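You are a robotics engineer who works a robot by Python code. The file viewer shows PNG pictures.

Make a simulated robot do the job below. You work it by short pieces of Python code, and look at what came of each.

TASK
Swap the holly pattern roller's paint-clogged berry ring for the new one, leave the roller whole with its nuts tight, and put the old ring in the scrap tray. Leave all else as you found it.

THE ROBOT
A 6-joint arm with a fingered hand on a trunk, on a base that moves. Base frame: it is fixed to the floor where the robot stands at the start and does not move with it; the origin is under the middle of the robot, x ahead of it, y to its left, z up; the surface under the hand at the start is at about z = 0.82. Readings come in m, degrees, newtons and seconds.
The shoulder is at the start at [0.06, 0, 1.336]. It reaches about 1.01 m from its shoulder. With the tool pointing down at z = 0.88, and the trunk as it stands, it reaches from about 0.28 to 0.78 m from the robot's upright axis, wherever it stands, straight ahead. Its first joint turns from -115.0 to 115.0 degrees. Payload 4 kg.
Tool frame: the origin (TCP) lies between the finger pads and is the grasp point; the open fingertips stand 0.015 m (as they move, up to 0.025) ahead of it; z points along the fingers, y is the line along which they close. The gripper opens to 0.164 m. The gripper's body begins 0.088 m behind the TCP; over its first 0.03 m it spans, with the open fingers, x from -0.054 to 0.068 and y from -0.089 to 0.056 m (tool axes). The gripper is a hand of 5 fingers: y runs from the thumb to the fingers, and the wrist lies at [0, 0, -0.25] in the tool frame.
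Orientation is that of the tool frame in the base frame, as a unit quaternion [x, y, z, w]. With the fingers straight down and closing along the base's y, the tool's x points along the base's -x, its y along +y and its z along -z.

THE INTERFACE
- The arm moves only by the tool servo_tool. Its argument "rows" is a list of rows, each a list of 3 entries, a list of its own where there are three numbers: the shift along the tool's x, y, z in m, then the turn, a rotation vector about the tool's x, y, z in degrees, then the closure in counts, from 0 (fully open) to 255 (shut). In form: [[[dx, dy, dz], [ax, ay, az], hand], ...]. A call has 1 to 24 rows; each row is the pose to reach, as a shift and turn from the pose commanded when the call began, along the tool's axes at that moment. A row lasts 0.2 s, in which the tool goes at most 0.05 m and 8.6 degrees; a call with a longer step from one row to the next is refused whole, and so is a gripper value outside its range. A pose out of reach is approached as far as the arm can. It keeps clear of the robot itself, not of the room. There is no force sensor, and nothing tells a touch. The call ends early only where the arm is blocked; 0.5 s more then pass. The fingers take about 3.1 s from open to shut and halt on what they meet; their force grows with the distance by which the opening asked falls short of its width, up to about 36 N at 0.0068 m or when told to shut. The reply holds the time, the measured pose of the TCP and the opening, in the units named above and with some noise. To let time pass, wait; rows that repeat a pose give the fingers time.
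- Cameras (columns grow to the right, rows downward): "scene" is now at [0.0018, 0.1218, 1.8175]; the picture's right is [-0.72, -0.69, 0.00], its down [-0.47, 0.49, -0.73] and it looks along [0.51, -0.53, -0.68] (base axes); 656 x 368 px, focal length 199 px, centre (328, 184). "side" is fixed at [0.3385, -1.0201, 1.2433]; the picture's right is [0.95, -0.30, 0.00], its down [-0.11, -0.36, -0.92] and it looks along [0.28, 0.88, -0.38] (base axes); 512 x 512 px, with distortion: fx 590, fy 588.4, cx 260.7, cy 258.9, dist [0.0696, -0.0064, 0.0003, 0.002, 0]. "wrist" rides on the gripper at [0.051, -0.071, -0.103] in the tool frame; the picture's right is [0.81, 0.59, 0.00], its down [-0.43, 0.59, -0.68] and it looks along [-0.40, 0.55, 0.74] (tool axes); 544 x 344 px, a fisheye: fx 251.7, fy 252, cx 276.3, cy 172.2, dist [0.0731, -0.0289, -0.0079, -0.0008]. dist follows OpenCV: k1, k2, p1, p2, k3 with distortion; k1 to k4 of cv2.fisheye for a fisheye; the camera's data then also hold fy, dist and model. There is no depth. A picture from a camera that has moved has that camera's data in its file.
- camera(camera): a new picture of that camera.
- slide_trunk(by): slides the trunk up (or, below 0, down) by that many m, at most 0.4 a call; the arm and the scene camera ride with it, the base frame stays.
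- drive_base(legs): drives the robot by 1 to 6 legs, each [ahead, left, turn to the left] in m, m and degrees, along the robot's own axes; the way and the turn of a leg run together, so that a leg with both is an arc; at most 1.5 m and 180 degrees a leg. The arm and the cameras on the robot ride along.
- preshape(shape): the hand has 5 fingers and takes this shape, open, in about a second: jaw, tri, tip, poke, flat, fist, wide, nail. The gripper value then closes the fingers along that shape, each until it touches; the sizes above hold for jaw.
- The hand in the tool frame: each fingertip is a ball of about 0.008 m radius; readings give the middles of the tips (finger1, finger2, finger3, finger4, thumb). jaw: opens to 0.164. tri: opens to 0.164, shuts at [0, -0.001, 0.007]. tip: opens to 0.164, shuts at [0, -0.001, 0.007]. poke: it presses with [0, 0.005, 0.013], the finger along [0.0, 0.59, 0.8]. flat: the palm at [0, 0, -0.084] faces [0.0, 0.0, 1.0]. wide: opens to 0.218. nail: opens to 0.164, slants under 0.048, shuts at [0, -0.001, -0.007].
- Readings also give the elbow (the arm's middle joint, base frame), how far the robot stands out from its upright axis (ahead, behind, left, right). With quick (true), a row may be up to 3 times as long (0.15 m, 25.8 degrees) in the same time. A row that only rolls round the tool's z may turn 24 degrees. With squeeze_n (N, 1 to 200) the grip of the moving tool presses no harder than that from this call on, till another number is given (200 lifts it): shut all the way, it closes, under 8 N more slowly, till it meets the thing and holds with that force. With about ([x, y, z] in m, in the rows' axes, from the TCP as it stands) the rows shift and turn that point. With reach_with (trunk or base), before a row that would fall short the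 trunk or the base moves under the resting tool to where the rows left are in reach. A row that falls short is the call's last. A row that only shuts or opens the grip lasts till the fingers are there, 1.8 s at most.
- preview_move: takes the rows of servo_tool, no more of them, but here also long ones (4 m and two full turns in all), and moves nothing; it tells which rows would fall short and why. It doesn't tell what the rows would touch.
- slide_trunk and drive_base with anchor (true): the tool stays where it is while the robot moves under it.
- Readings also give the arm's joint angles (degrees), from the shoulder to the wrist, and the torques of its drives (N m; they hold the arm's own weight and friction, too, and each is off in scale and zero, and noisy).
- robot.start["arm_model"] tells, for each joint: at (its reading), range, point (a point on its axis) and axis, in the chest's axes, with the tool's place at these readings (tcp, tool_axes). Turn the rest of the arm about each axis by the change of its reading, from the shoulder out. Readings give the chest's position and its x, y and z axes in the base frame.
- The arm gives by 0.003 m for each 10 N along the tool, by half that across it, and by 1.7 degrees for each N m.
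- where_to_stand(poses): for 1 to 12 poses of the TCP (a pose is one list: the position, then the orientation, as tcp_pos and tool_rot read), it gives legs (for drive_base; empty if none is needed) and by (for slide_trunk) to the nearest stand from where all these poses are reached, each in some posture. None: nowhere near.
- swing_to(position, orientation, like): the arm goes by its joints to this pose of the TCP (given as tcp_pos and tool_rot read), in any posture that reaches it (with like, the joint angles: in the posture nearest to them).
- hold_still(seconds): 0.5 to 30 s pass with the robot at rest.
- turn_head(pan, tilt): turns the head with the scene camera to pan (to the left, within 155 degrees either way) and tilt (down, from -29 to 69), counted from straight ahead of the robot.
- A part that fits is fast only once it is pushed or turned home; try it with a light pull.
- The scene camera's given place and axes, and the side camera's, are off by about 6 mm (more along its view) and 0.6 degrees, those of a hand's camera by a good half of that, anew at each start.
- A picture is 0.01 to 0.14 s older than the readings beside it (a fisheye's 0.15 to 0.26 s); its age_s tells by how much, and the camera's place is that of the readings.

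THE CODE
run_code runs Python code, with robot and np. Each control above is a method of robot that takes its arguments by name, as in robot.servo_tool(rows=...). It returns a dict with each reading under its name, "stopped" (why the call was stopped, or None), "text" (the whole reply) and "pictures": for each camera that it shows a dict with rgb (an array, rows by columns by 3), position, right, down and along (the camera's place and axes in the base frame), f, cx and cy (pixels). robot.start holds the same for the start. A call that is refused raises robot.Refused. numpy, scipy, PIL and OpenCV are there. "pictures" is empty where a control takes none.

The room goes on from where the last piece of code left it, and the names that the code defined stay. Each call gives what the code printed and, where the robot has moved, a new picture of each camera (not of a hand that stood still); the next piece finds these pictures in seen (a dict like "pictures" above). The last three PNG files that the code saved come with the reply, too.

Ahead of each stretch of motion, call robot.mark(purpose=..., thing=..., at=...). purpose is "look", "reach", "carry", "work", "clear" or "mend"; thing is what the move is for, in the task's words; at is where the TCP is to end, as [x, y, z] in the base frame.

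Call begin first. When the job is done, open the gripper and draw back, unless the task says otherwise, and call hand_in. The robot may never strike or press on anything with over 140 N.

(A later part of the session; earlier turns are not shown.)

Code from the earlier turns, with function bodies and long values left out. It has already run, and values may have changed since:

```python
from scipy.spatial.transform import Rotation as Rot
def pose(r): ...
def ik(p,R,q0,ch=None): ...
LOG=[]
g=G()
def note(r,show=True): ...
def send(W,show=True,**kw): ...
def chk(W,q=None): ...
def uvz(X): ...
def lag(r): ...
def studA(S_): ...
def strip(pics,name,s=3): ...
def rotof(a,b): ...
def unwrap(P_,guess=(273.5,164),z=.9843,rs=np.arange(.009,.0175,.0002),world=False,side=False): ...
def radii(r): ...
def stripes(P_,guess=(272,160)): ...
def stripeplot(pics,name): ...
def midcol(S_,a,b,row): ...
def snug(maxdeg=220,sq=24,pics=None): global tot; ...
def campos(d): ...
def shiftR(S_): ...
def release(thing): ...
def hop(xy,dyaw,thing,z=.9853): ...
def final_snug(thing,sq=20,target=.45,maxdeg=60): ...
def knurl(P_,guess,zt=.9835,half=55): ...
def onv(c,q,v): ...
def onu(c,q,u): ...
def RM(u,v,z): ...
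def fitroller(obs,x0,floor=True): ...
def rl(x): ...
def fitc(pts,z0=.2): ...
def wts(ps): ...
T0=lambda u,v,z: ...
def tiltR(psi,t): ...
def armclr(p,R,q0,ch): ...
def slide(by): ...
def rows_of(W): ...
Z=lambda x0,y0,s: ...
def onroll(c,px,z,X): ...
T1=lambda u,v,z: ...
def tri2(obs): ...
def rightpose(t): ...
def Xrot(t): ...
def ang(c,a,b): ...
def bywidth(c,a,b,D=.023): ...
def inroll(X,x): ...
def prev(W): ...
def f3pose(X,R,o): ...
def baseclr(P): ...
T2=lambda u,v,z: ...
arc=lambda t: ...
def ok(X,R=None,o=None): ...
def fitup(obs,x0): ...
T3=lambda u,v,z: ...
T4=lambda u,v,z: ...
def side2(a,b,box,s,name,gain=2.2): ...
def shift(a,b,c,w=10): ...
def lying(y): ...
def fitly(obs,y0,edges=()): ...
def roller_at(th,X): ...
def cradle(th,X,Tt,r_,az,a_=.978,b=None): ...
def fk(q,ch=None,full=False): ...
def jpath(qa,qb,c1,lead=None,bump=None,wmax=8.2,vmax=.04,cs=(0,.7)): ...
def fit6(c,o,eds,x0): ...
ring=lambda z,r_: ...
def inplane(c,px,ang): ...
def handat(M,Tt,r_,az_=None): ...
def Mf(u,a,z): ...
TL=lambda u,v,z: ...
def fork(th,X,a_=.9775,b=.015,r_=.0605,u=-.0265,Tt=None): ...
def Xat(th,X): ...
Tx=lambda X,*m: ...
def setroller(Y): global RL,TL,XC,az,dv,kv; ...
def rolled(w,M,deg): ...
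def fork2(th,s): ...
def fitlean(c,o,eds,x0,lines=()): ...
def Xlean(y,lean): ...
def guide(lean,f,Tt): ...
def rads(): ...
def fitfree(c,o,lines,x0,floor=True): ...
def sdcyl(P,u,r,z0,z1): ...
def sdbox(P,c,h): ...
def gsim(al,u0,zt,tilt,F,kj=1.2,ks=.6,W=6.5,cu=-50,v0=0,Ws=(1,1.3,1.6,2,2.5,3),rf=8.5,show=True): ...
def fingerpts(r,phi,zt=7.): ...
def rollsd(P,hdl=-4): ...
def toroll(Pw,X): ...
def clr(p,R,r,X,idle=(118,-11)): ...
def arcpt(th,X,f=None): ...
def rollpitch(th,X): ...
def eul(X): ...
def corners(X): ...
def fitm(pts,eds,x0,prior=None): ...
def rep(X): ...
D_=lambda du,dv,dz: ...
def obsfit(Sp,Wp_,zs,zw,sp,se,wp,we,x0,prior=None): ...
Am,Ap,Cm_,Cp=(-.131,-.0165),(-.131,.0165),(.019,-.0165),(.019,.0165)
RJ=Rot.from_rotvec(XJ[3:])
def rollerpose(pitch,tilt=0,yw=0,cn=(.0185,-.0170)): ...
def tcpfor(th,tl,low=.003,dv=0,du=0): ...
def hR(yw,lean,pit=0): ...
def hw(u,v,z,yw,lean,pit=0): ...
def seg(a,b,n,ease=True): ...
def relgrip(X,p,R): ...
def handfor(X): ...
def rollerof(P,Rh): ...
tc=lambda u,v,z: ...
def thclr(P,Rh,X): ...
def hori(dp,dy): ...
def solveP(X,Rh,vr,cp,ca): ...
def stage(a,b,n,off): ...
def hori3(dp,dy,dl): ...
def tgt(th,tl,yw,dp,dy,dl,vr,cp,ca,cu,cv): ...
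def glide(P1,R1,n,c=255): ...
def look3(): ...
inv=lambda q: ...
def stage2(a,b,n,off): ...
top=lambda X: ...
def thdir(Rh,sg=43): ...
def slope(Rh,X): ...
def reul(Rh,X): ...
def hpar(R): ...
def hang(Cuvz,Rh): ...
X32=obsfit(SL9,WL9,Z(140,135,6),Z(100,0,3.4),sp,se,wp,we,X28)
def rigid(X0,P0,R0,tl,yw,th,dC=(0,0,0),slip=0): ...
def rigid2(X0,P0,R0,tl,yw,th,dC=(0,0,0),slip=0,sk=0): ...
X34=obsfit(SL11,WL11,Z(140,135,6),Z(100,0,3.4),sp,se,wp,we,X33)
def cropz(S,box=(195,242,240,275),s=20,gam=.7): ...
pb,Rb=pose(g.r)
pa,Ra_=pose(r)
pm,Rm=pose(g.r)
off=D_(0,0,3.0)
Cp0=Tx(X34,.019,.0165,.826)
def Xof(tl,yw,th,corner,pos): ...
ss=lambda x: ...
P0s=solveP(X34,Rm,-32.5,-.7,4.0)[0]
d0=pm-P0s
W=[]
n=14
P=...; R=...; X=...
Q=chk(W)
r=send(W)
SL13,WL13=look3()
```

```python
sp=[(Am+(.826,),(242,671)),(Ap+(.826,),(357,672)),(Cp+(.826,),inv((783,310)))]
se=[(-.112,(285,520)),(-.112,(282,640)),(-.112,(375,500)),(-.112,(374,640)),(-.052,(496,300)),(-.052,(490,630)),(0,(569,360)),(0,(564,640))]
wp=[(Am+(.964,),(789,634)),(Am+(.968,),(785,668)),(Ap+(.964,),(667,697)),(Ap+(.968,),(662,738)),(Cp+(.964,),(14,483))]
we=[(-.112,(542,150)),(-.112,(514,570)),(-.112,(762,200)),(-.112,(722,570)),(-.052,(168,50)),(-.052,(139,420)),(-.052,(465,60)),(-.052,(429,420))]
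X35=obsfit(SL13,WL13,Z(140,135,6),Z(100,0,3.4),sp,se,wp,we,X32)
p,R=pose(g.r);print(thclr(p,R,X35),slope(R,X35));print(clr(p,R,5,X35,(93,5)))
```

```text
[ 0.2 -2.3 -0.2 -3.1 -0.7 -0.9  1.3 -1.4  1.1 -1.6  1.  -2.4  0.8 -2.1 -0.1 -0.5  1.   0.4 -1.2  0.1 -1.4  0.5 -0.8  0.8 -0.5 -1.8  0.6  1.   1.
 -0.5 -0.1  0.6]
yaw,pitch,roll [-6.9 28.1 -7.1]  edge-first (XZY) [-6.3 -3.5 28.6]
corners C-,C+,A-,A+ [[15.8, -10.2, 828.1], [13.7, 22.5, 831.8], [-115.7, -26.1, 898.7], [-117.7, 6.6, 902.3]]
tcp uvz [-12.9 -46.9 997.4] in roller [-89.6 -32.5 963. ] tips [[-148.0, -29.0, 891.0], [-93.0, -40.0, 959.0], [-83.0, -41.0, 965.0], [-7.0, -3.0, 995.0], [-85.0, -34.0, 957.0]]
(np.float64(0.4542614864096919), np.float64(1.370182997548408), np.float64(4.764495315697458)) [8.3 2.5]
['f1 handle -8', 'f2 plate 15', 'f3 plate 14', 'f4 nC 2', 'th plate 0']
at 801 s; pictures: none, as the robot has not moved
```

```python
pm,Rm=pose(g.r);q0=np.array(g.r['joint angles']);ch0=np.array(g.r['chest position'])
cands=[((-6.3,-3.5,28.6),0,0),((-7,-1,28.6),0,0),((-7,0,24),0,0),((-6,1,20),0,0),((-3,0.5,19),0,0),((-2.5,0.5,15),0,0),((-2,0,8),-5,5),((0,0,0),-10,10),((0,0,0),-12,14)]
for a,s,k in cands:
    P,R=rigid2(X35,pm,Rm,*a,dC=(0,-6,-2),slip=s,sk=k);out=[]
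    for dch in [(0,0,0),(0,0,60)]:
        q,e=ik(P,R,q0,ch0+D_(*dch));out.append('%s%s'%(np.round(q[[3,5,6]],1).tolist(),'' if e<1e-3 else '!'))
    print(a,s,k,uvz(P),hpar(R),' '.join(out))
```

```text
(-6.3, -3.5, 28.6) 0 0 [-13.  -52.8 995.4] [-4.1  6.7 11.5] [72.3, 78.0, -141.8] [71.7, 74.1, -144.9]
(-7, -1, 28.6) 0 0 [-13.8 -53.6 995.1] [-4.9  9.1 10.9] [71.0, 79.2, -142.6] [70.5, 75.2, -145.6]
(-7, 0, 24) 0 0 [-27.8 -52.8 992.2] [-0.8 11.4 10.1] [75.8, 77.1, -149.9] [75.1, 73.2, -153.1]
(-6, 1, 20) 0 0 [-39.7 -48.5 989.5] [ 2.9 13.5 10.3] [77.9, 77.2, -156.1] [76.9, 73.5, -159.4]
(-3, 0.5, 19) 0 0 [-42.5 -40.4 990. ] [ 4.  13.3 13.1] [75.6, 80.2, -156.8] [74.3, 76.7, -160.1]
(-2.5, 0.5, 15) 0 0 [-53.9 -38.6 985.7] [ 8.  14.4 12.7] [78.7, 79.3, -162.8] [77.2, 76.0, -166.2]
(-2, 0, 8) -5 5 [-69.5 -37.2 976.1] [11.4  9.7 12.4] [85.8, 74.8, -166.5] [84.0, 71.7, -170.2]
(0, 0, 0) -10 10 [-86.4 -31.4 963.6] [15.8  5.8 14.9] [89.9, 73.9, -171.1] [87.4, 71.3, -175.0]
(0, 0, 0) -12 14 [-84.  -30.8 963.7] [15.   1.5 15.6] [91.7, 71.6, -168.1] [89.3, 69.0, -172.3]
at 801 s; pictures: none, as the robot has not moved
```

```python
off=g.p-pm;W=[]
for f,dC in [(.15,(0,-.5,1.2)),(.45,(0,-2.5,1.8)),(.8,(.5,-5,1.5)),(1,(1,-7,.8)),(1,(1.3,-7.7,-.3)),(1,(1.3,-7.7,-1.8)),(1,(1,-7.5,-2.6))]:
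    P,R=rigid2(X35,pm,Rm,-6.3-.9*f,-3.5+3.5*f,28.6,dC=dC);W.append((P+off,R,255))
Q=chk(W);print(uvz(P),hpar(R))
robot.mark(purpose="mend",thing="holly pattern roller",at=[float(x) for x in W[-1][0]])
r=send(W)
SL14,WL14=look3()
```

```text
rows 7 q min [ -32.   51.    0.   70.   35.   80. -142.] max [ -31.   51.    0.   70.   37.   81. -141.] end [ -32.   51.    0.   70.   35.   80. -142.]
[-13.  -55.2 994.4] [-5.2 10.  10.7]
t 802.5 stop None tcp [ 0.5185 -0.0343  0.9971] err mm [-0.8 -0.3 -3.6] rot err [ 0.4  0.3 -0. ] yaw 60.3 open 0.0
  q [-31.8, 51.2, 0.0, 70.2, 35.5, 80.0, -142.8] tq [0.3, -27.16, 1.78, -12.31, 1.31, 0.53, -0.39] chest z 1.1785
  tips [[88.3, -28.5, 6.2], [5.0, 4.3, 5.3], [-5.1, 4.1, 9.6], [-89.2, -28.8, 4.8], [-0.4, -3.0, 6.2]]
[-12.9 -53.1 997.1]
at 802 s; pictures: scene, wrist, side, s.png, w.png, s2.png
```

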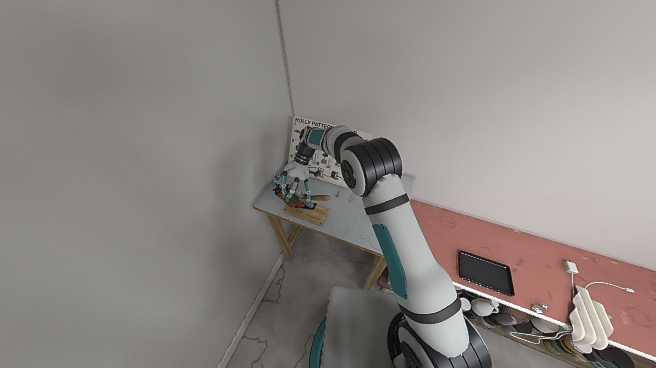

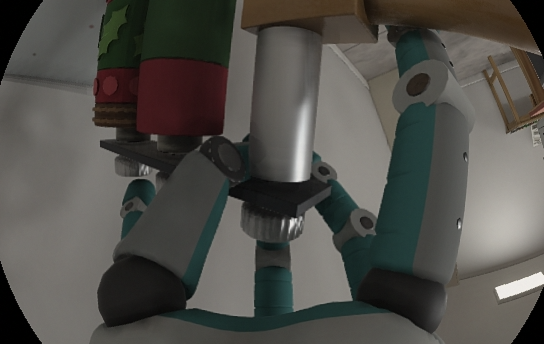

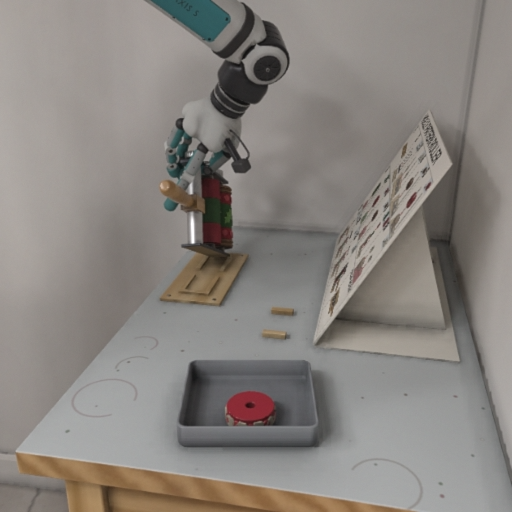

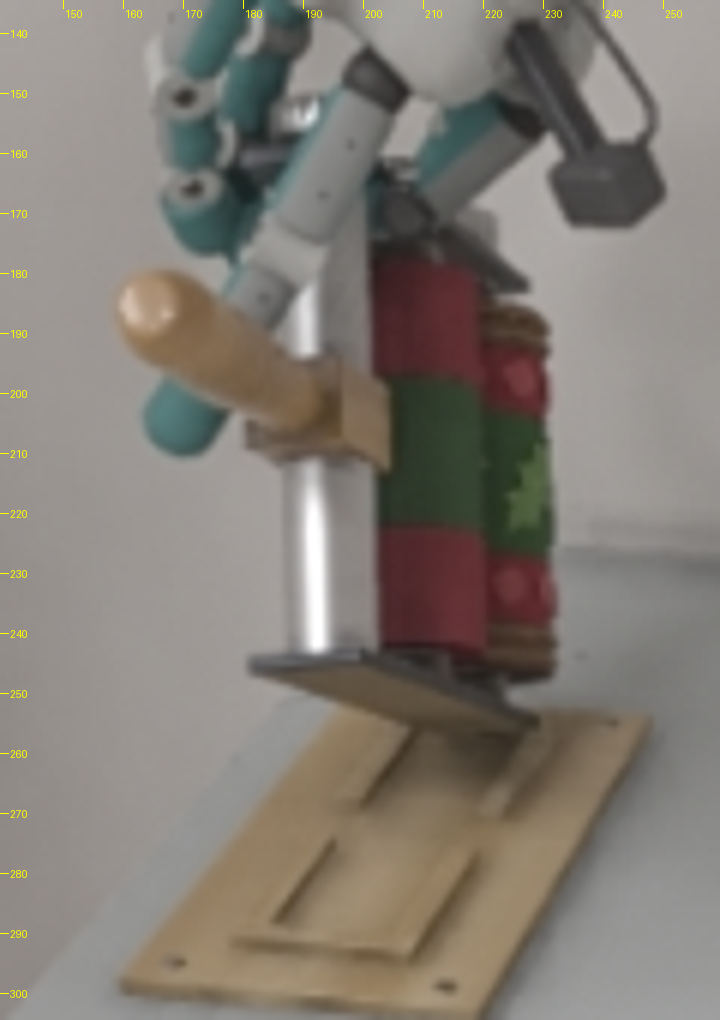

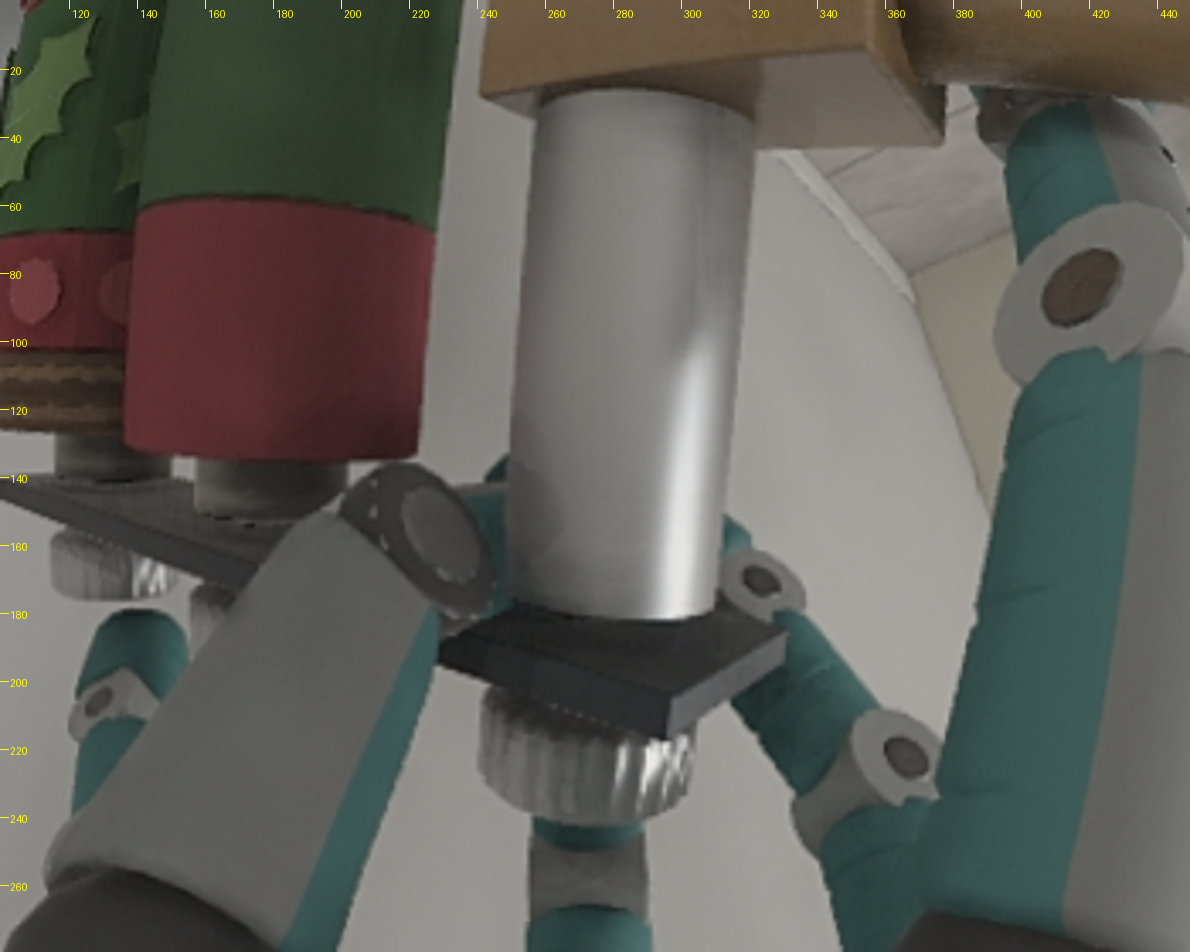

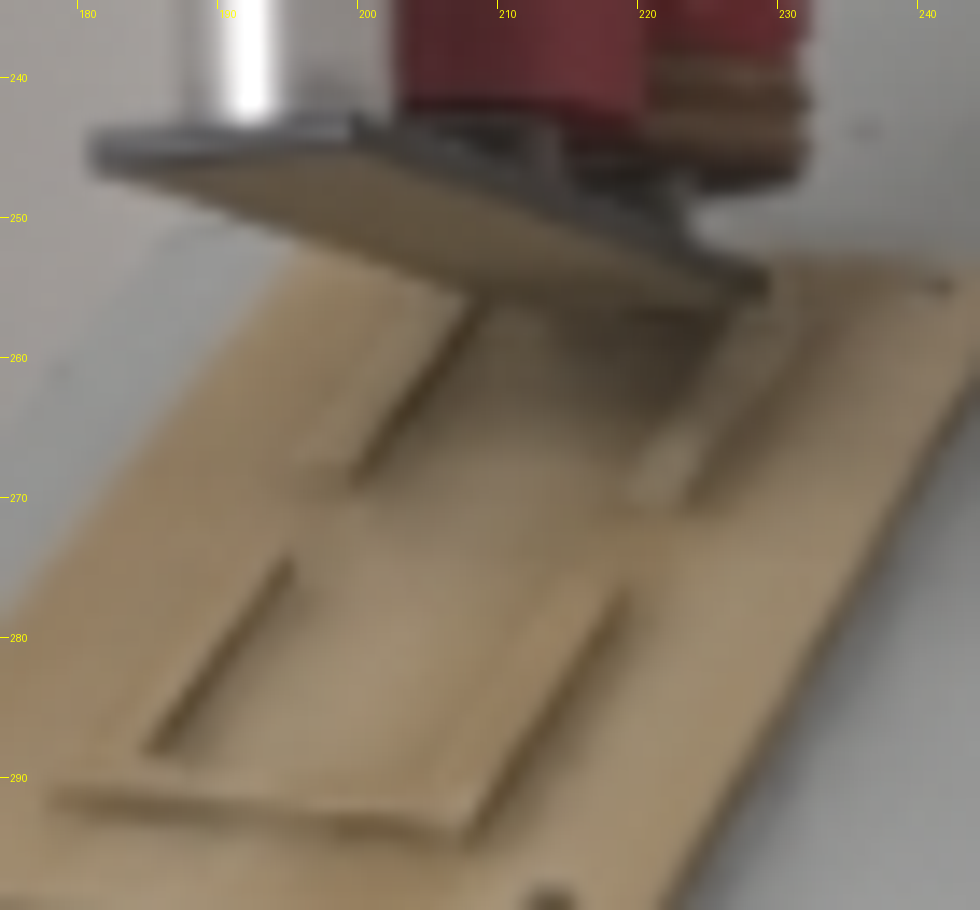

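```python
sp=[(Am+(.826,),(249,673)),(Ap+(.826,),(364,670)),(Cp+(.826,),inv((769,303)))]
se=[(-.112,(287,520)),(-.112,(286,640)),(-.112,(375,500)),(-.112,(378,640)),(-.052,(481,300)),(-.052,(486,630)),(0,(550,360)),(0,(555,640))]
wp=[(Am+(.964,),(787,633)),(Am+(.968,),(783,667)),(Ap+(.964,),(672,700)),(Ap+(.968,),(667,740))]
we=[(-.112,(532,150)),(-.112,(507,570)),(-.112,(753,200)),(-.112,(716,570)),(-.052,(153,50)),(-.052,(125,420)),(-.052,(457,60)),(-.052,(419,420))]
X36=obsfit(SL14,WL14,Z(140,135,6),Z(100,0,3.4),sp,se,wp,we,X35)
p,R=pose(g.r);print(thclr(p,R,X36),slope(R,X36));print(clr(p,R,5,X36,(93,5)))
```

```text
[-0.  -1.1  0.  -2.3 -0.4 -0.4  1.1 -0.8  1.  -1.1  0.5 -1.6  0.4 -1.2  0.2  0.4 -0.6  0.2 -0.7  0.4 -0.5  0.5 -0.3 -1.6  0.2  0.7  0.6 -0.8  0.4
  0.7]
yaw,pitch,roll [-5.2 28.  -8.8]  edge-first (XZY) [-7.8 -1.  28.4]
corners C-,C+,A-,A+ [[17.2, -12.6, 826.6], [16.6, 20.0, 831.0], [-114.7, -24.7, 897.0], [-115.3, 8.0, 901.5]]
tcp uvz [-12.9 -53.1 997.1] in roller [-90.8 -32.9 964.9] tips [[-148.0, -29.0, 892.0], [-94.0, -40.0, 962.0], [-83.0, -42.0, 966.0], [-7.0, -5.0, 997.0], [-86.0, -35.0, 960.0]]
(np.float64(-1.3099059045648307), np.float64(0.9944053040157037), np.float64(5.6014126998087885)) [6.9 2.9]
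['f1 handle -7', 'f2 plate 15', 'f3 plate 14', 'f4 nC 4', 'th plate -1']
at 802 s; pictures: none, as the robot has not moved
```

```python
P0=g.p.copy();W=[]
for d in [(-1,0,2.5),(-1.5,-.5,4.2),(-1.5,-2.5,4.7),(-1,-4.5,4.7),(-.3,-5.2,4),(0,-5.4,2),(0,-5.4,.3),(0,-5.4,-.7)]:
    W.append((P0+D_(*d),g.R,255))
Q=chk(W)
robot.mark(purpose="mend",thing="holly pattern roller",at=[float(x) for x in W[-1][0]])
r=send(W)
SL15,WL15=look3()
```

```text
rows 8 q min [ -32.   50.    0.   70.   35.   80. -143.] max [ -32.   51.    0.   71.   35.   81. -142.] end [ -32.   51.    0.   71.   35.   80. -143.]
t 804.2 stop None tcp [ 0.5142 -0.0323  0.9978] err mm [-0.4 -1.  -2.2] rot err [ 0.4  0.3 -0. ] yaw 60.3 open 0.0
  q [-32.1, 50.6, 0.0, 71.2, 35.7, 79.5, -142.9] tq [0.08, -26.31, 2.02, -11.78, 1.15, 0.52, -0.43] chest z 1.1785
  tips [[88.3, -28.5, 6.2], [5.0, 4.3, 5.3], [-4.7, 3.2, 8.8], [-89.2, -28.8, 4.8], [-0.3, -4.0, 5.3]]
[-13.3 -57.8 997.8]
at 804 s; pictures: scene, wrist, side, s.png, w.png, s2.png
```

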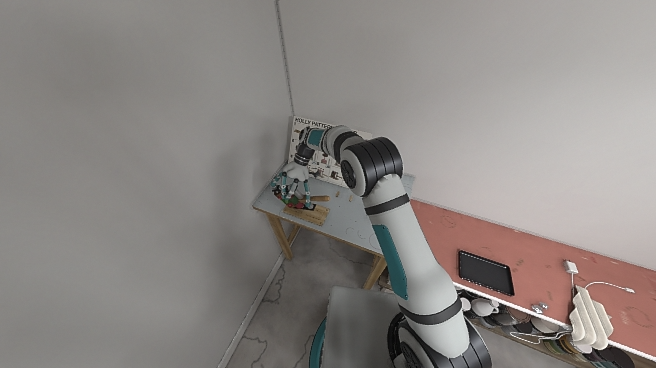

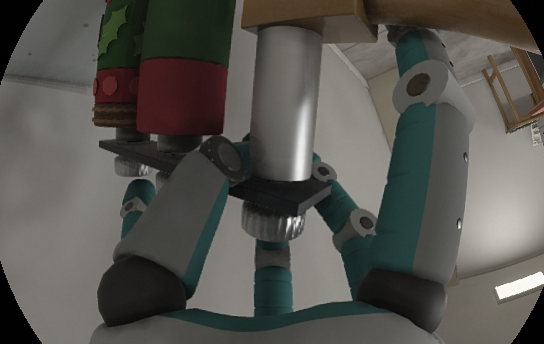

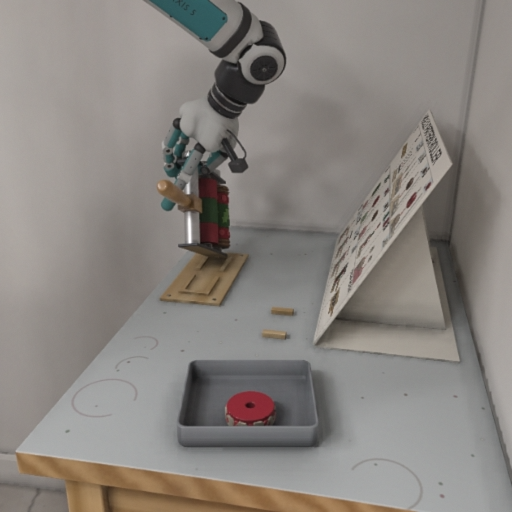

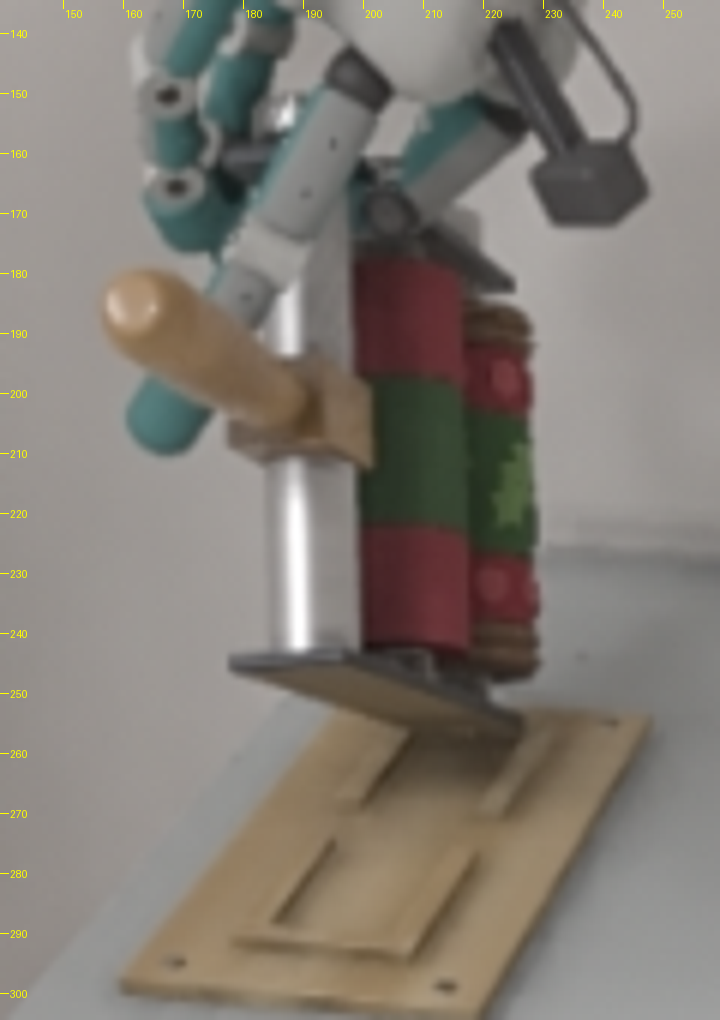

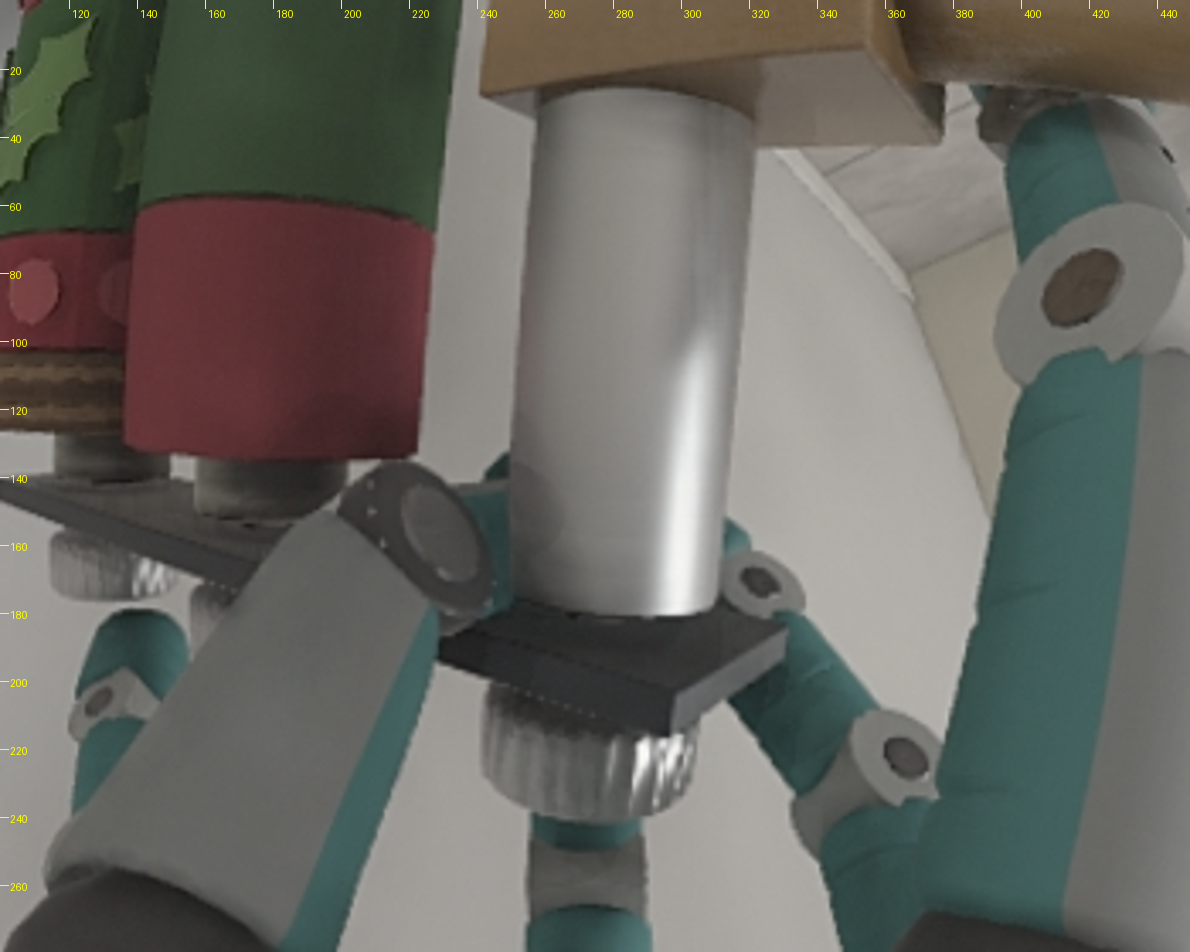

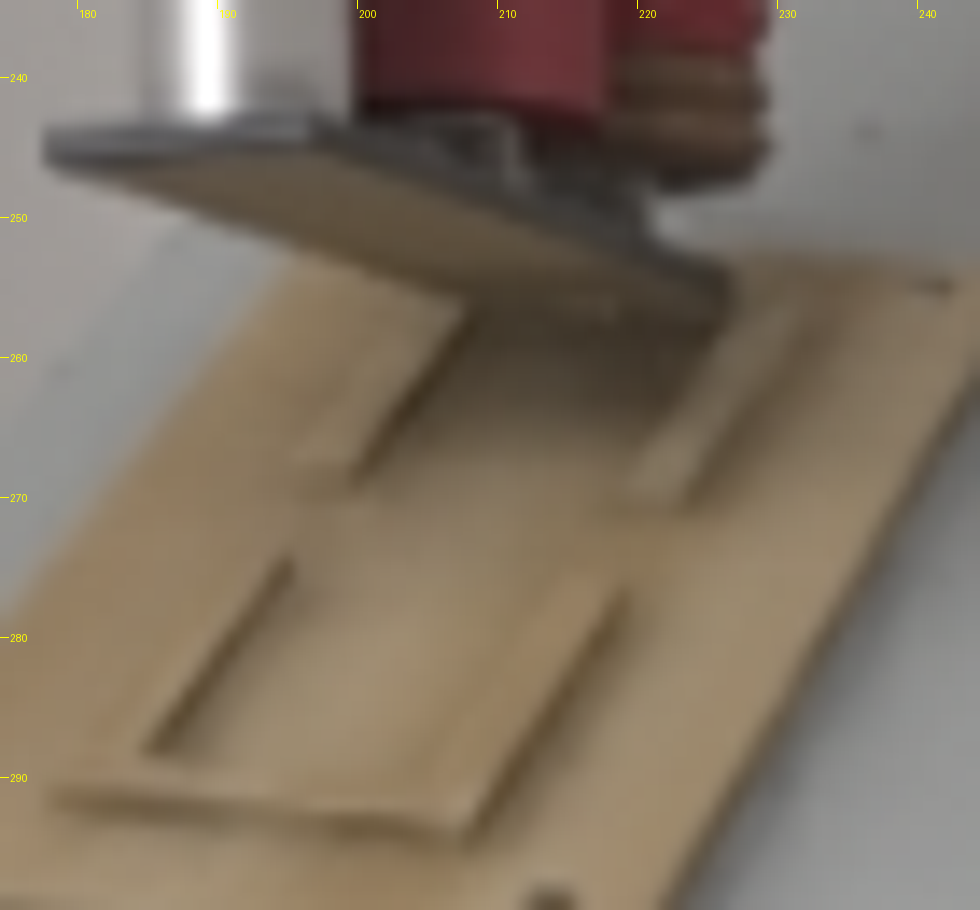

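```python
p36,_=pose(LOG[-2]);pm,Rm=pose(g.r);X37=X36.copy();X37[:3]+=pm-p36
print(uvz(Tx(X37,.019,-.0165,.826)))
off=g.p-pm;W=[];n=11
for k in range(1,n+1):
    t=k/n;f=ss(t);ft=ss((t-.15)/.85);fy=ss(t/.6)
    P,R=rigid2(X37,pm,Rm,-7.8+5.0*ft,-1+1.5*fy,28.4-12.4*f,dC=(0,-.8*fy,-1.0*ss(t/.3)),slip=0)
    W.append((P+off,R,255))
Q=chk(W);print(np.round(Q[:,5],1),uvz(P),hpar(R))
```

```text
[ 16.8 -17.4 827.3]
rows 11 q min [ -32.   50.    0.   71.   36.   79. -161.] max [ -26.   51.    0.   77.   44.   81. -143.] end [ -26.   51.    0.   77.   44.   81. -161.]
[79.9 79.6 79.4 79.4 79.5 79.8 80.  80.4 80.7 80.9 81. ] [-50.6 -42.  989.1] [ 6.7 15.3 13.5]
at 804 s; pictures: none, as the robot has not moved
```

```python
W=[];n=11
for k in range(1,n+1):
    t=k/n;f=ss(t);ft=ss((t-.15)/.85);fy=ss(t/.6)
    P,R=rigid2(X37,pm,Rm,-7.8+4.4*ft,-1+1.2*fy,28.4-13.4*f,dC=(0,-.8*fy,-1.0*ss(t/.3)),slip=0)
    W.append((P+off,R,255))
Q=chk(W);print(np.round(Q[:,5],1),uvz(P),hpar(R))
assert Q[:,5].max()<80.6
robot.mark(purpose="mend",thing="holly pattern roller",at=[float(x) for x in W[-1][0]])
r=send(W)
SL16,WL16=look3()
```

```text
rows 11 q min [ -32.   49.    0.   71.   36.   79. -163.] max [ -25.   51.    0.   79.   44.   80. -143.] end [ -25.   50.    0.   79.   44.   80. -163.]
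[79.9 79.5 79.1 78.9 78.8 78.9 79.  79.2 79.4 79.6 79.6] [-53.4 -43.9 987.6] [ 7.8 15.3 12.6]
t 806.7 stop None tcp [ 0.5048 -0.0735  0.9854] err mm [-2.1 -0.5 -4.4] rot err [ 0.   0.2 -0.1] yaw 74.0 open 0.0
  q [-25.5, 49.7, 0.0, 79.4, 44.6, 79.2, -163.1] tq [0.02, -25.13, 1.83, -12.04, 1.5, 1.08, -0.52] chest z 1.1784
  tips [[89.3, -27.7, 7.1], [5.0, 4.3, 5.3], [-4.3, 4.7, 8.9], [-89.2, -28.8, 4.8], [-0.3, -4.0, 5.3]]
[-53.8 -45.7 985.4]
at 807 s; pictures: scene, wrist, side, s.png, w.png, s2.png
```

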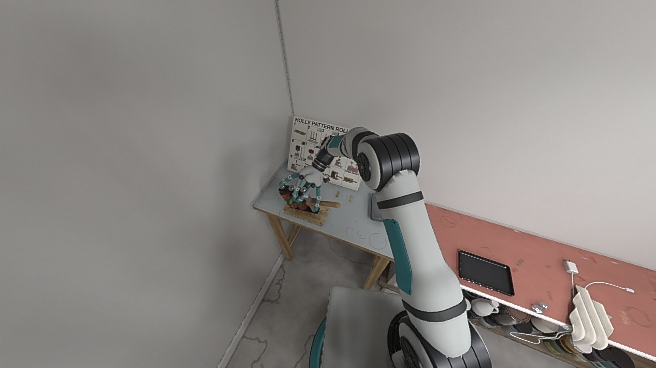

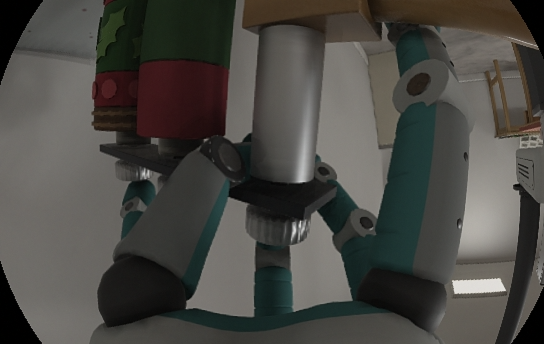

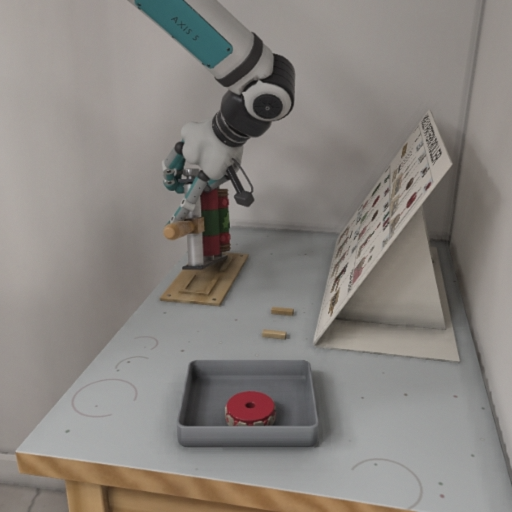

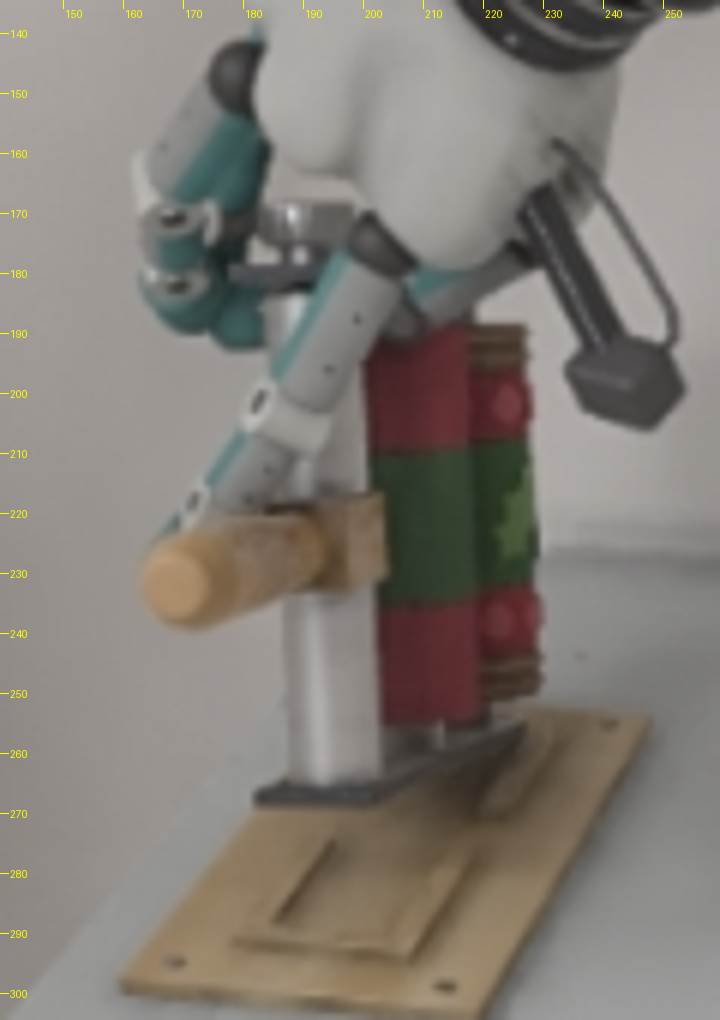

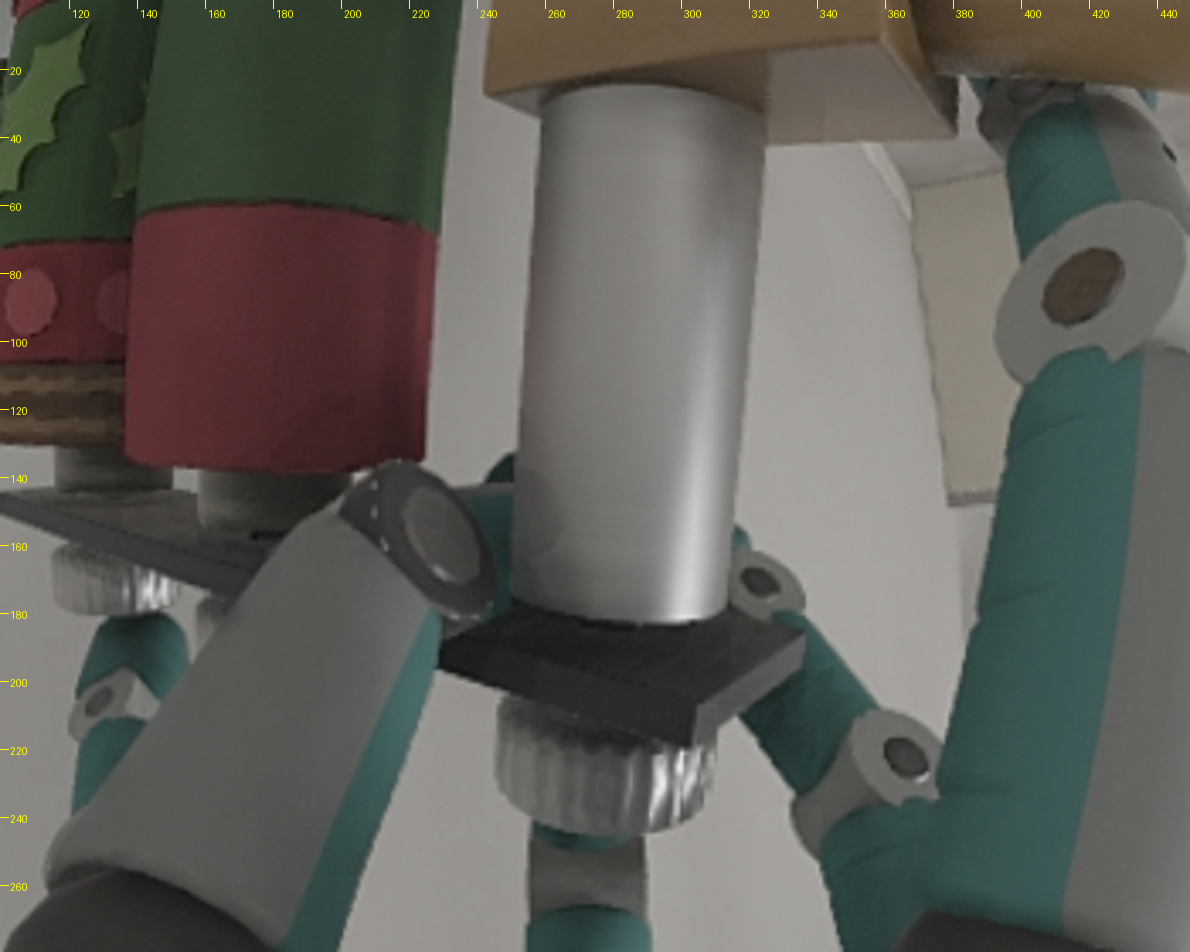

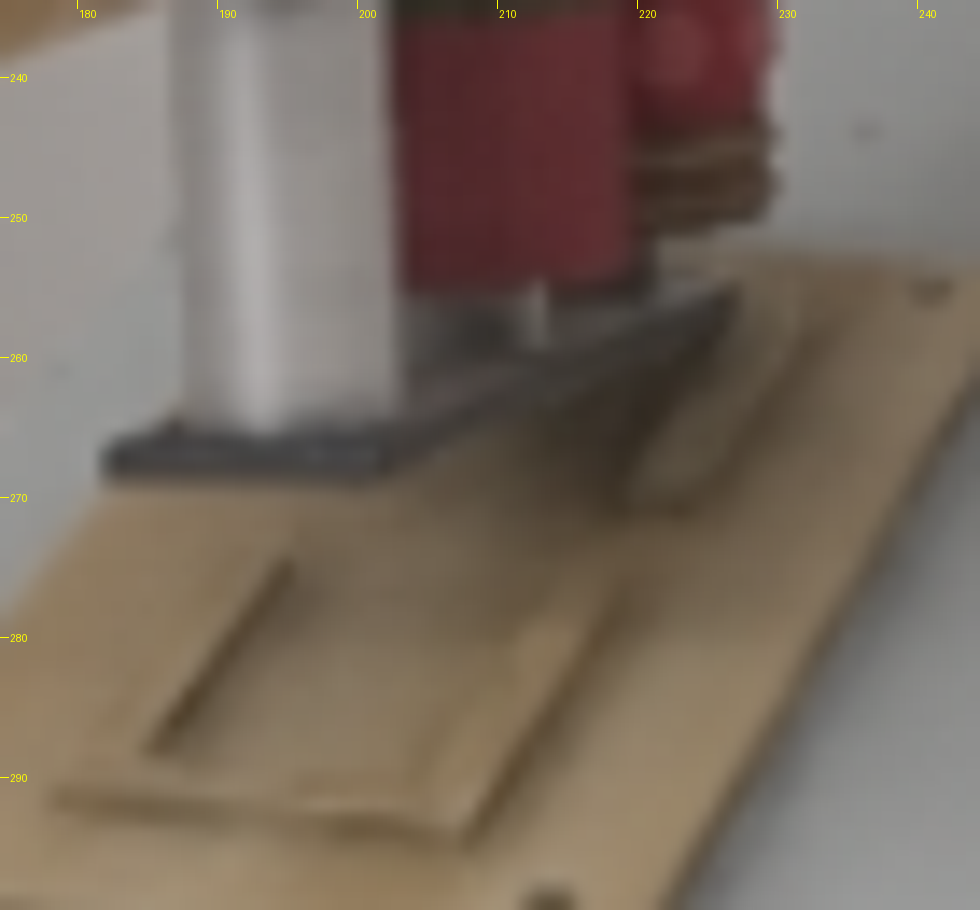

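```python
sp=[(Am+(.826,),(255,808)),(Ap+(.826,),(380,809)),(Cp+(.830,),inv((738,287)))]
se=[(-.112,(283,620)),(-.112,(288,760)),(-.112,(376,620)),(-.112,(381,760)),(-.052,(468,350)),(-.052,(479,700)),(0,(528,420)),(0,(541,680))]
wp=[(Am+(.964,),(806,634)),(Am+(.968,),(803,668)),(Ap+(.964,),(698,706)),(Ap+(.968,),(693,746))]
we=[(-.112,(538,150)),(-.112,(512,570)),(-.112,(763,200)),(-.112,(729,570)),(-.052,(150,50)),(-.052,(126,430)),(-.052,(459,60)),(-.052,(426,430))]
X38=obsfit(SL16,WL16,Z(140,135,6),Z(100,0,3.4),sp,se,wp,we,X34)
p,R=pose(g.r);print(thclr(p,R,X38),slope(R,X38));print(clr(p,R,5,X38,(93,5)))
pm,Rm=p,R
def showrel(P,R,X): return (np.round(toroll(P[None],X)[0],1).tolist(),np.round(thclr(P,R,X),1).tolist(),slope(R,X).tolist(),clr(P,R,5,X,(93,5))[::3],clr(P,R,5,X)[::3])
q0=np.array(g.r['joint angles']);ch0=np.array(g.r['chest position'])
for a,s,k in [((-3,0,8),-2,4),((-2,0,3),-3,8),((0,0,0),-4,10),((0,0,0),-5,14),((0,0,0),-3,14),((0,0,0),-6,17)]:
    P,R=rigid2(X38,pm,Rm,*a,slip=s,sk=k);X=Xof(*a,-1,Tx(X38,.019,-.0165,.826))
    q,e=ik(P,R,q0,ch0);print(a,s,k,uvz(P),hpar(R),np.round(q[[5,6]],1),showrel(P,R,X))
```

```text
[ 1.2 -1.4 -1.9 -1.4 -0.9  0.5  1.1 -0.7  0.8 -0.9  0.3 -0.9  0.2 -0.5  1.1  1.2 -0.4 -0.4  0.  -0.1 -1.3  0.3  0.1 -0.7 -0.3  0.2  1.  -0.2  0.1
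  0.4]
yaw,pitch,roll [-0.7 14.9 -4.5]  edge-first (XZY) [-4.4  0.5 14.9]
corners C-,C+,A-,A+ [[14.9, -17.0, 826.0], [15.2, 15.9, 828.5], [-130.0, -18.7, 864.5], [-129.8, 14.2, 867.0]]
tcp uvz [-53.8 -45.7 985.4] in roller [-88.6 -33.5 964.1] tips [[-147.0, -32.0, 891.0], [-92.0, -41.0, 961.0], [-82.0, -42.0, 965.0], [-5.0, -5.0, 995.0], [-84.0, -34.0, 959.0]]
(np.float64(-0.1072841601935135), np.float64(2.9357721721941417), np.float64(3.4550391974332175)) [7.  4.1]
['f1 handle -6', 'f2 plate 16', 'f3 plate 15', 'f4 nC 2', 'th plate -0']
(-3, 0, 8) -2 4 [-70.  -41.7 976.4] [13.8 12.4 12.3] [  75.9 -170.3] ([-86.2, -33.3, 964.2], [-0.1, 2.6, 3.1], [11.0, 4.1], ['f1 handle -1', 'f4 nC -1'], ['f1 handle -11', 'f4 nC 18'])
(-2, 0, 3) -3 8 [-80.4 -38.4 968.8] [18.8  9.6 12.2] [  73.9 -176.2] ([-83.8, -32.9, 964.3], [-0.1, 2.1, 2.5], [15.0, 4.1], ['f1 handle 3', 'f4 nC -2'], ['f1 handle -6', 'f4 nC 20'])
(0, 0, 0) -4 10 [-86.6 -33.1 964.3] [21.3  8.2 14. ] [  75.1 -178.3] ([-82.5, -32.6, 964.4], [-0.1, 1.9, 2.1], [17.0, 4.1], ['f1 handle 6', 'f4 nC -4'], ['f1 handle -2', 'f4 nC 21'])
(0, 0, 0) -5 14 [-84.3 -32.5 964.4] [21.3  4.2 14.3] [  72.4 -177. ] ([-80.2, -32.0, 964.4], [-0.2, 1.3, 1.3], [21.0, 4.1], ['f1 handle 10', 'f4 nC -4'], ['f1 handle 3', 'f4 nC 24'])
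(0, 0, 0) -3 14 [-84.4 -32.6 964.3] [23.2  4.5 13.5] [  72.2 -179.7] ([-80.4, -32.1, 964.3], [-0.2, 1.4, 1.2], [21.0, 4.1], ['f1 handle 8', 'f4 nC -1'], ['f1 handle 2', 'f4 nC 26'])
(0, 0, 0) -6 17 [-82.5 -31.9 964.4] [21.2  1.1 14.7] [  70.5 -175.8] ([-78.4, -31.4, 964.5], [-0.2, 0.8, 0.6], [24.0, 4.1], ['f1 block 13', 'f4 nC -0'], ['f1 handle 8', 'f4 nC 28'])
at 807 s; pictures: none, as the robot has not moved
```

```python
cands=[((-4.4,.5,14.9),0,0),((-2.5,0,10),0,2),((-2,0,5),-1,6),((0,0,0),-1,10),((0,0,0),-2,13),((0,0,0),-4,16)]
PR=[rigid2(X38,pm,Rm,*a,slip=s,sk=k) for a,s,k in cands];print([hpar(R).tolist() for P,R in PR])
for dch in [(0,0,0),(0,0,-60),(0,0,-150),(-100,0,0),(-130,0,0),(-150,10,0),(-180,20,0)]:
    out=[]
    for P,R in PR:
        q,e=ik(P,R,q0,ch0+D_(*dch));out.append('%s%s'%(np.round(q[[3,5,6]]).astype(int).tolist(),'' if e<1e-3 else '!'))
    print(dch,' '.join(out))
for (a,s,k),(P,R) in zip(cands,PR): print(a,s,k,showrel(P,R,Xof(*a,-1,Tx(X38,.019,-.0165,.826))))
```

```text
[[7.7, 15.2, 12.8], [13.3, 14.2, 12.9], [18.3, 11.4, 11.9], [24.2, 8.7, 12.7], [23.9, 5.6, 13.1], [22.8, 2.4, 13.9]]
(0, 0, 0) [79, 79, -163] [83, 78, -170] [89, 75, -176] [92, 75, -182] [94, 73, -181] [95, 71, -178]
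(0, 0, -60) [79, 83, -159] [84, 82, -166] [90, 78, -171] [94, 77, -178] [95, 75, -176] [97, 73, -173]
(0, 0, -150) [76, 90, -153] [81, 88, -159] [88, 84, -164] [93, 82, -170] [95, 80, -168] [96, 78, -165]
(-100, 0, 0) [58, 83, -152] [64, 80, -159] [72, 75, -166] [77, 74, -173] [79, 71, -172] [81, 69, -169]
(-130, 0, 0) [48, 85, -148] [56, 81, -155] [66, 76, -162] [72, 74, -170] [74, 71, -168] [76, 69, -166]
(-150, 10, 0) [44, 85, -145] [53, 81, -153] [63, 75, -160] [70, 73, -168] [72, 70, -167] [74, 68, -164]
(-180, 20, 0) [33, 87, -140] [46, 81, -149] [58, 75, -157] [65, 72, -165] [68, 69, -164] [69, 67, -162]
(-4.4, 0.5, 14.9) 0 0 ([-88.6, -33.5, 964.1], [-0.1, 2.9, 3.5], [7.0, 4.1], ['f1 handle -6', 'f4 nC 2'], ['f1 handle -18', 'f4 nC 19'])
(-2.5, 0, 10) 0 2 ([-87.5, -33.4, 964.1], [-0.1, 2.8, 3.2], [9.0, 4.1], ['f1 handle -5', 'f4 nC 2'], ['f1 handle -15', 'f4 nC 20'])
(-2, 0, 5) -1 6 ([-85.1, -33.1, 964.2], [-0.1, 2.4, 2.7], [13.0, 4.1], ['f1 handle -0', 'f4 nC 0'], ['f1 handle -10', 'f4 nC 21'])
(0, 0, 0) -1 10 ([-82.8, -32.7, 964.2], [-0.2, 2.0, 2.0], [17.0, 4.1], ['f1 handle 3', 'f4 nC 0'], ['f1 handle -5', 'f4 nC 24'])
(0, 0, 0) -2 13 ([-81.0, -32.3, 964.2], [-0.2, 1.5, 1.4], [20.0, 4.1], ['f1 handle 7', 'f4 nC -1'], ['f1 handle -0', 'f4 nC 26'])
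(0, 0, 0) -4 16 ([-79.2, -31.7, 964.4], [-0.2, 1.0, 0.7], [23.0, 4.1], ['f1 block 10', 'f4 nC -0'], ['f1 handle 5', 'f4 nC 28'])
at 807 s; pictures: none, as the robot has not moved
```

```python
C38=Tx(X38,.019,-.0165,.826)
for a,s,k in [((-2,0,9),-2,12),((-2,0,9),-4,14),((-2,0,9),-4,16),((-1,0,4),-6,16),((0,0,0),-8,14),((0,0,0),-8,16),((0,0,0),-10,16),((0,0,0),-8,18),((0,0,0),-12,16),((-2,0,0),-8,16)]:
    P,R=rigid2(X38,pm,Rm,*a,slip=s,sk=k);X=Xof(*a,-1,C38)
    q,e=ik(P,R,q0,ch0);print(a,s,k,uvz(P),hpar(R),np.round(q[[5,6]],1),showrel(P,R,X),np.round(toroll((P+R.apply([-.0892,-.0288,.0048]))[None],X)[0]))
```

```text
(-2, 0, 9) -2 12 [-62.8 -38.2 977.6] [14.9  4.5 11.9] [  70.2 -167.9] ([-81.6, -32.4, 964.2], [-0.2, 1.7, 1.6], [19.0, 4.1], ['f1 handle 6', 'f4 nC -1'], ['f1 handle -2', 'f4 nC 25']) [ -5.  13. 992.]
(-2, 0, 9) -4 14 [-61.5 -37.8 977.5] [13.5  2.1 12.4] [  69.1 -165.1] ([-80.3, -32.0, 964.4], [-0.2, 1.3, 1.2], [21.0, 4.1], ['f1 handle 9', 'f4 nC -2'], ['f1 handle 2', 'f4 nC 25']) [ -4.  17. 990.]
(-2, 0, 9) -4 16 [-60.4 -37.5 977.4] [14.   0.2 12.1] [  67.3 -165.1] ([-79.2, -31.7, 964.4], [-0.2, 1.0, 0.7], [23.0, 4.1], ['f1 block 10', 'f4 nC -0'], ['f1 handle 5', 'f4 nC 28']) [ -5.  20. 990.]
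(-1, 0, 4) -6 16 [-73.2 -34.6 970.7] [17.1  1.1 13.8] [  69.4 -170. ] ([-79.0, -31.6, 964.5], [-0.2, 0.9, 0.9], [23.0, 4.1], ['f1 block 12', 'f4 nC -2'], ['f1 handle 7', 'f4 nC 26']) [ -4.  20. 987.]
(0, 0, 0) -8 14 [-84.  -32.4 964.5] [18.6  3.7 15.6] [  72.9 -173. ] ([-79.9, -31.9, 964.6], [-0.1, 1.1, 1.4], [21.0, 4.1], ['f1 handle 13', 'f4 nC -5'], ['f1 handle 6', 'f4 nC 22']) [ -2.  17. 983.]
(0, 0, 0) -8 16 [-82.9 -32.  964.5] [19.1  1.7 15.6] [  71.5 -173. ] ([-78.8, -31.5, 964.6], [-0.1, 0.8, 1.0], [23.0, 4.1], ['f1 block 14', 'f4 nC -2'], ['f1 handle 8', 'f4 nC 25']) [ -3.  20. 983.]
(0, 0, 0) -10 16 [-82.7 -31.9 964.6] [17.3  1.4 16.4] [  72.  -170.3] ([-78.7, -31.4, 964.7], [-0.0, 0.8, 1.1], [23.0, 4.1], ['f1 block 16', 'f4 nC -2'], ['f1 handle 10', 'f4 nC 24']) [ -2.  20. 980.]
(0, 0, 0) -8 18 [-81.8 -31.6 964.5] [19.7 -0.2 15.6] [  70.1 -173. ] ([-77.7, -31.1, 964.6], [-0.2, 0.5, 0.5], [25.0, 4.1], ['f1 block 15', 'f4 nC 1'], ['f1 handle 11', 'f4 nC 28']) [ -3.  23. 983.]
(0, 0, 0) -12 16 [-82.6 -31.9 964.7] [15.5  1.  17.2] [  72.5 -167.6] ([-78.5, -31.3, 964.7], [0.0, 0.7, 1.2], [23.0, 4.1], ['f1 block 18', 'f4 nC -2'], ['f1 handle 12', 'f4 nC 24']) [ -1.  20. 977.]
(-2, 0, 0) -8 16 [-82.9 -36.9 963.9] [19.1  1.7 13.6] [  69.4 -174.4] ([-78.8, -31.5, 964.6], [-0.1, 0.8, 1.0], [23.0, 4.1], ['f1 block 14', 'f4 nC -2'], ['f1 handle 8', 'f4 nC 25']) [ -3.  20. 983.]
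at 807 s; pictures: none, as the robot has not moved
```

```python
off=g.p-pm;W=[];n=12
for k in range(1,n+1):
    t=k/n;f=ss(t);ft=ss(t/.5);fk_=ss((t-.15)/.85)
    P,R=rigid2(X38,pm,Rm,-4.4+2.6*ft,.5,14.9-6.4*f,dC=(0,.3*ft,0),slip=-3*ss((t-.5)/.5),sk=15*fk_)
    W.append((P+off,R,255))
Q=chk(W);print(np.round(Q[:,5],1),uvz(P),hpar(R))
assert Q[:,5].max()<80.8 and Q[:,6].min()>-171.5
robot.mark(purpose="mend",thing="holly pattern roller",at=[float(x) for x in W[-1][0]])
r=send(W)
SL17,WL17=look3()
```

```text
rows 12 q min [ -25.   45.    0.   78.   45.   69. -167.] max [ -22.   50.    0.   91.   56.   81. -163.] end [ -22.   45.    0.   91.   56.   69. -167.]
[79.9 80.3 80.5 80.  78.8 76.9 74.7 72.8 71.1 69.9 69.2 69. ] [-62.5 -36.2 976.8] [15.  2. 12.]
t 809.4 stop None tcp [ 0.5092 -0.0839  0.9772] err mm [-1.8  1.4 -4.1] rot err [0.2 0.6 0.3] yaw 63.5 open 0.0
  q [-22.0, 45.1, 0.0, 91.4, 55.6, 69.2, -166.7] tq [-0.52, -24.53, 1.9, -11.28, 1.49, 1.27, -0.42] chest z 1.1784
  tips [[88.9, -29.4, 5.3], [5.0, 4.3, 5.3], [-4.3, 4.7, 8.9], [-89.2, -28.8, 4.8], [-0.3, -4.0, 5.3]]
[-60.7 -36.8 977.2]
at 809 s; pictures: scene, wrist, side, s.png, w.png, s2.png
```

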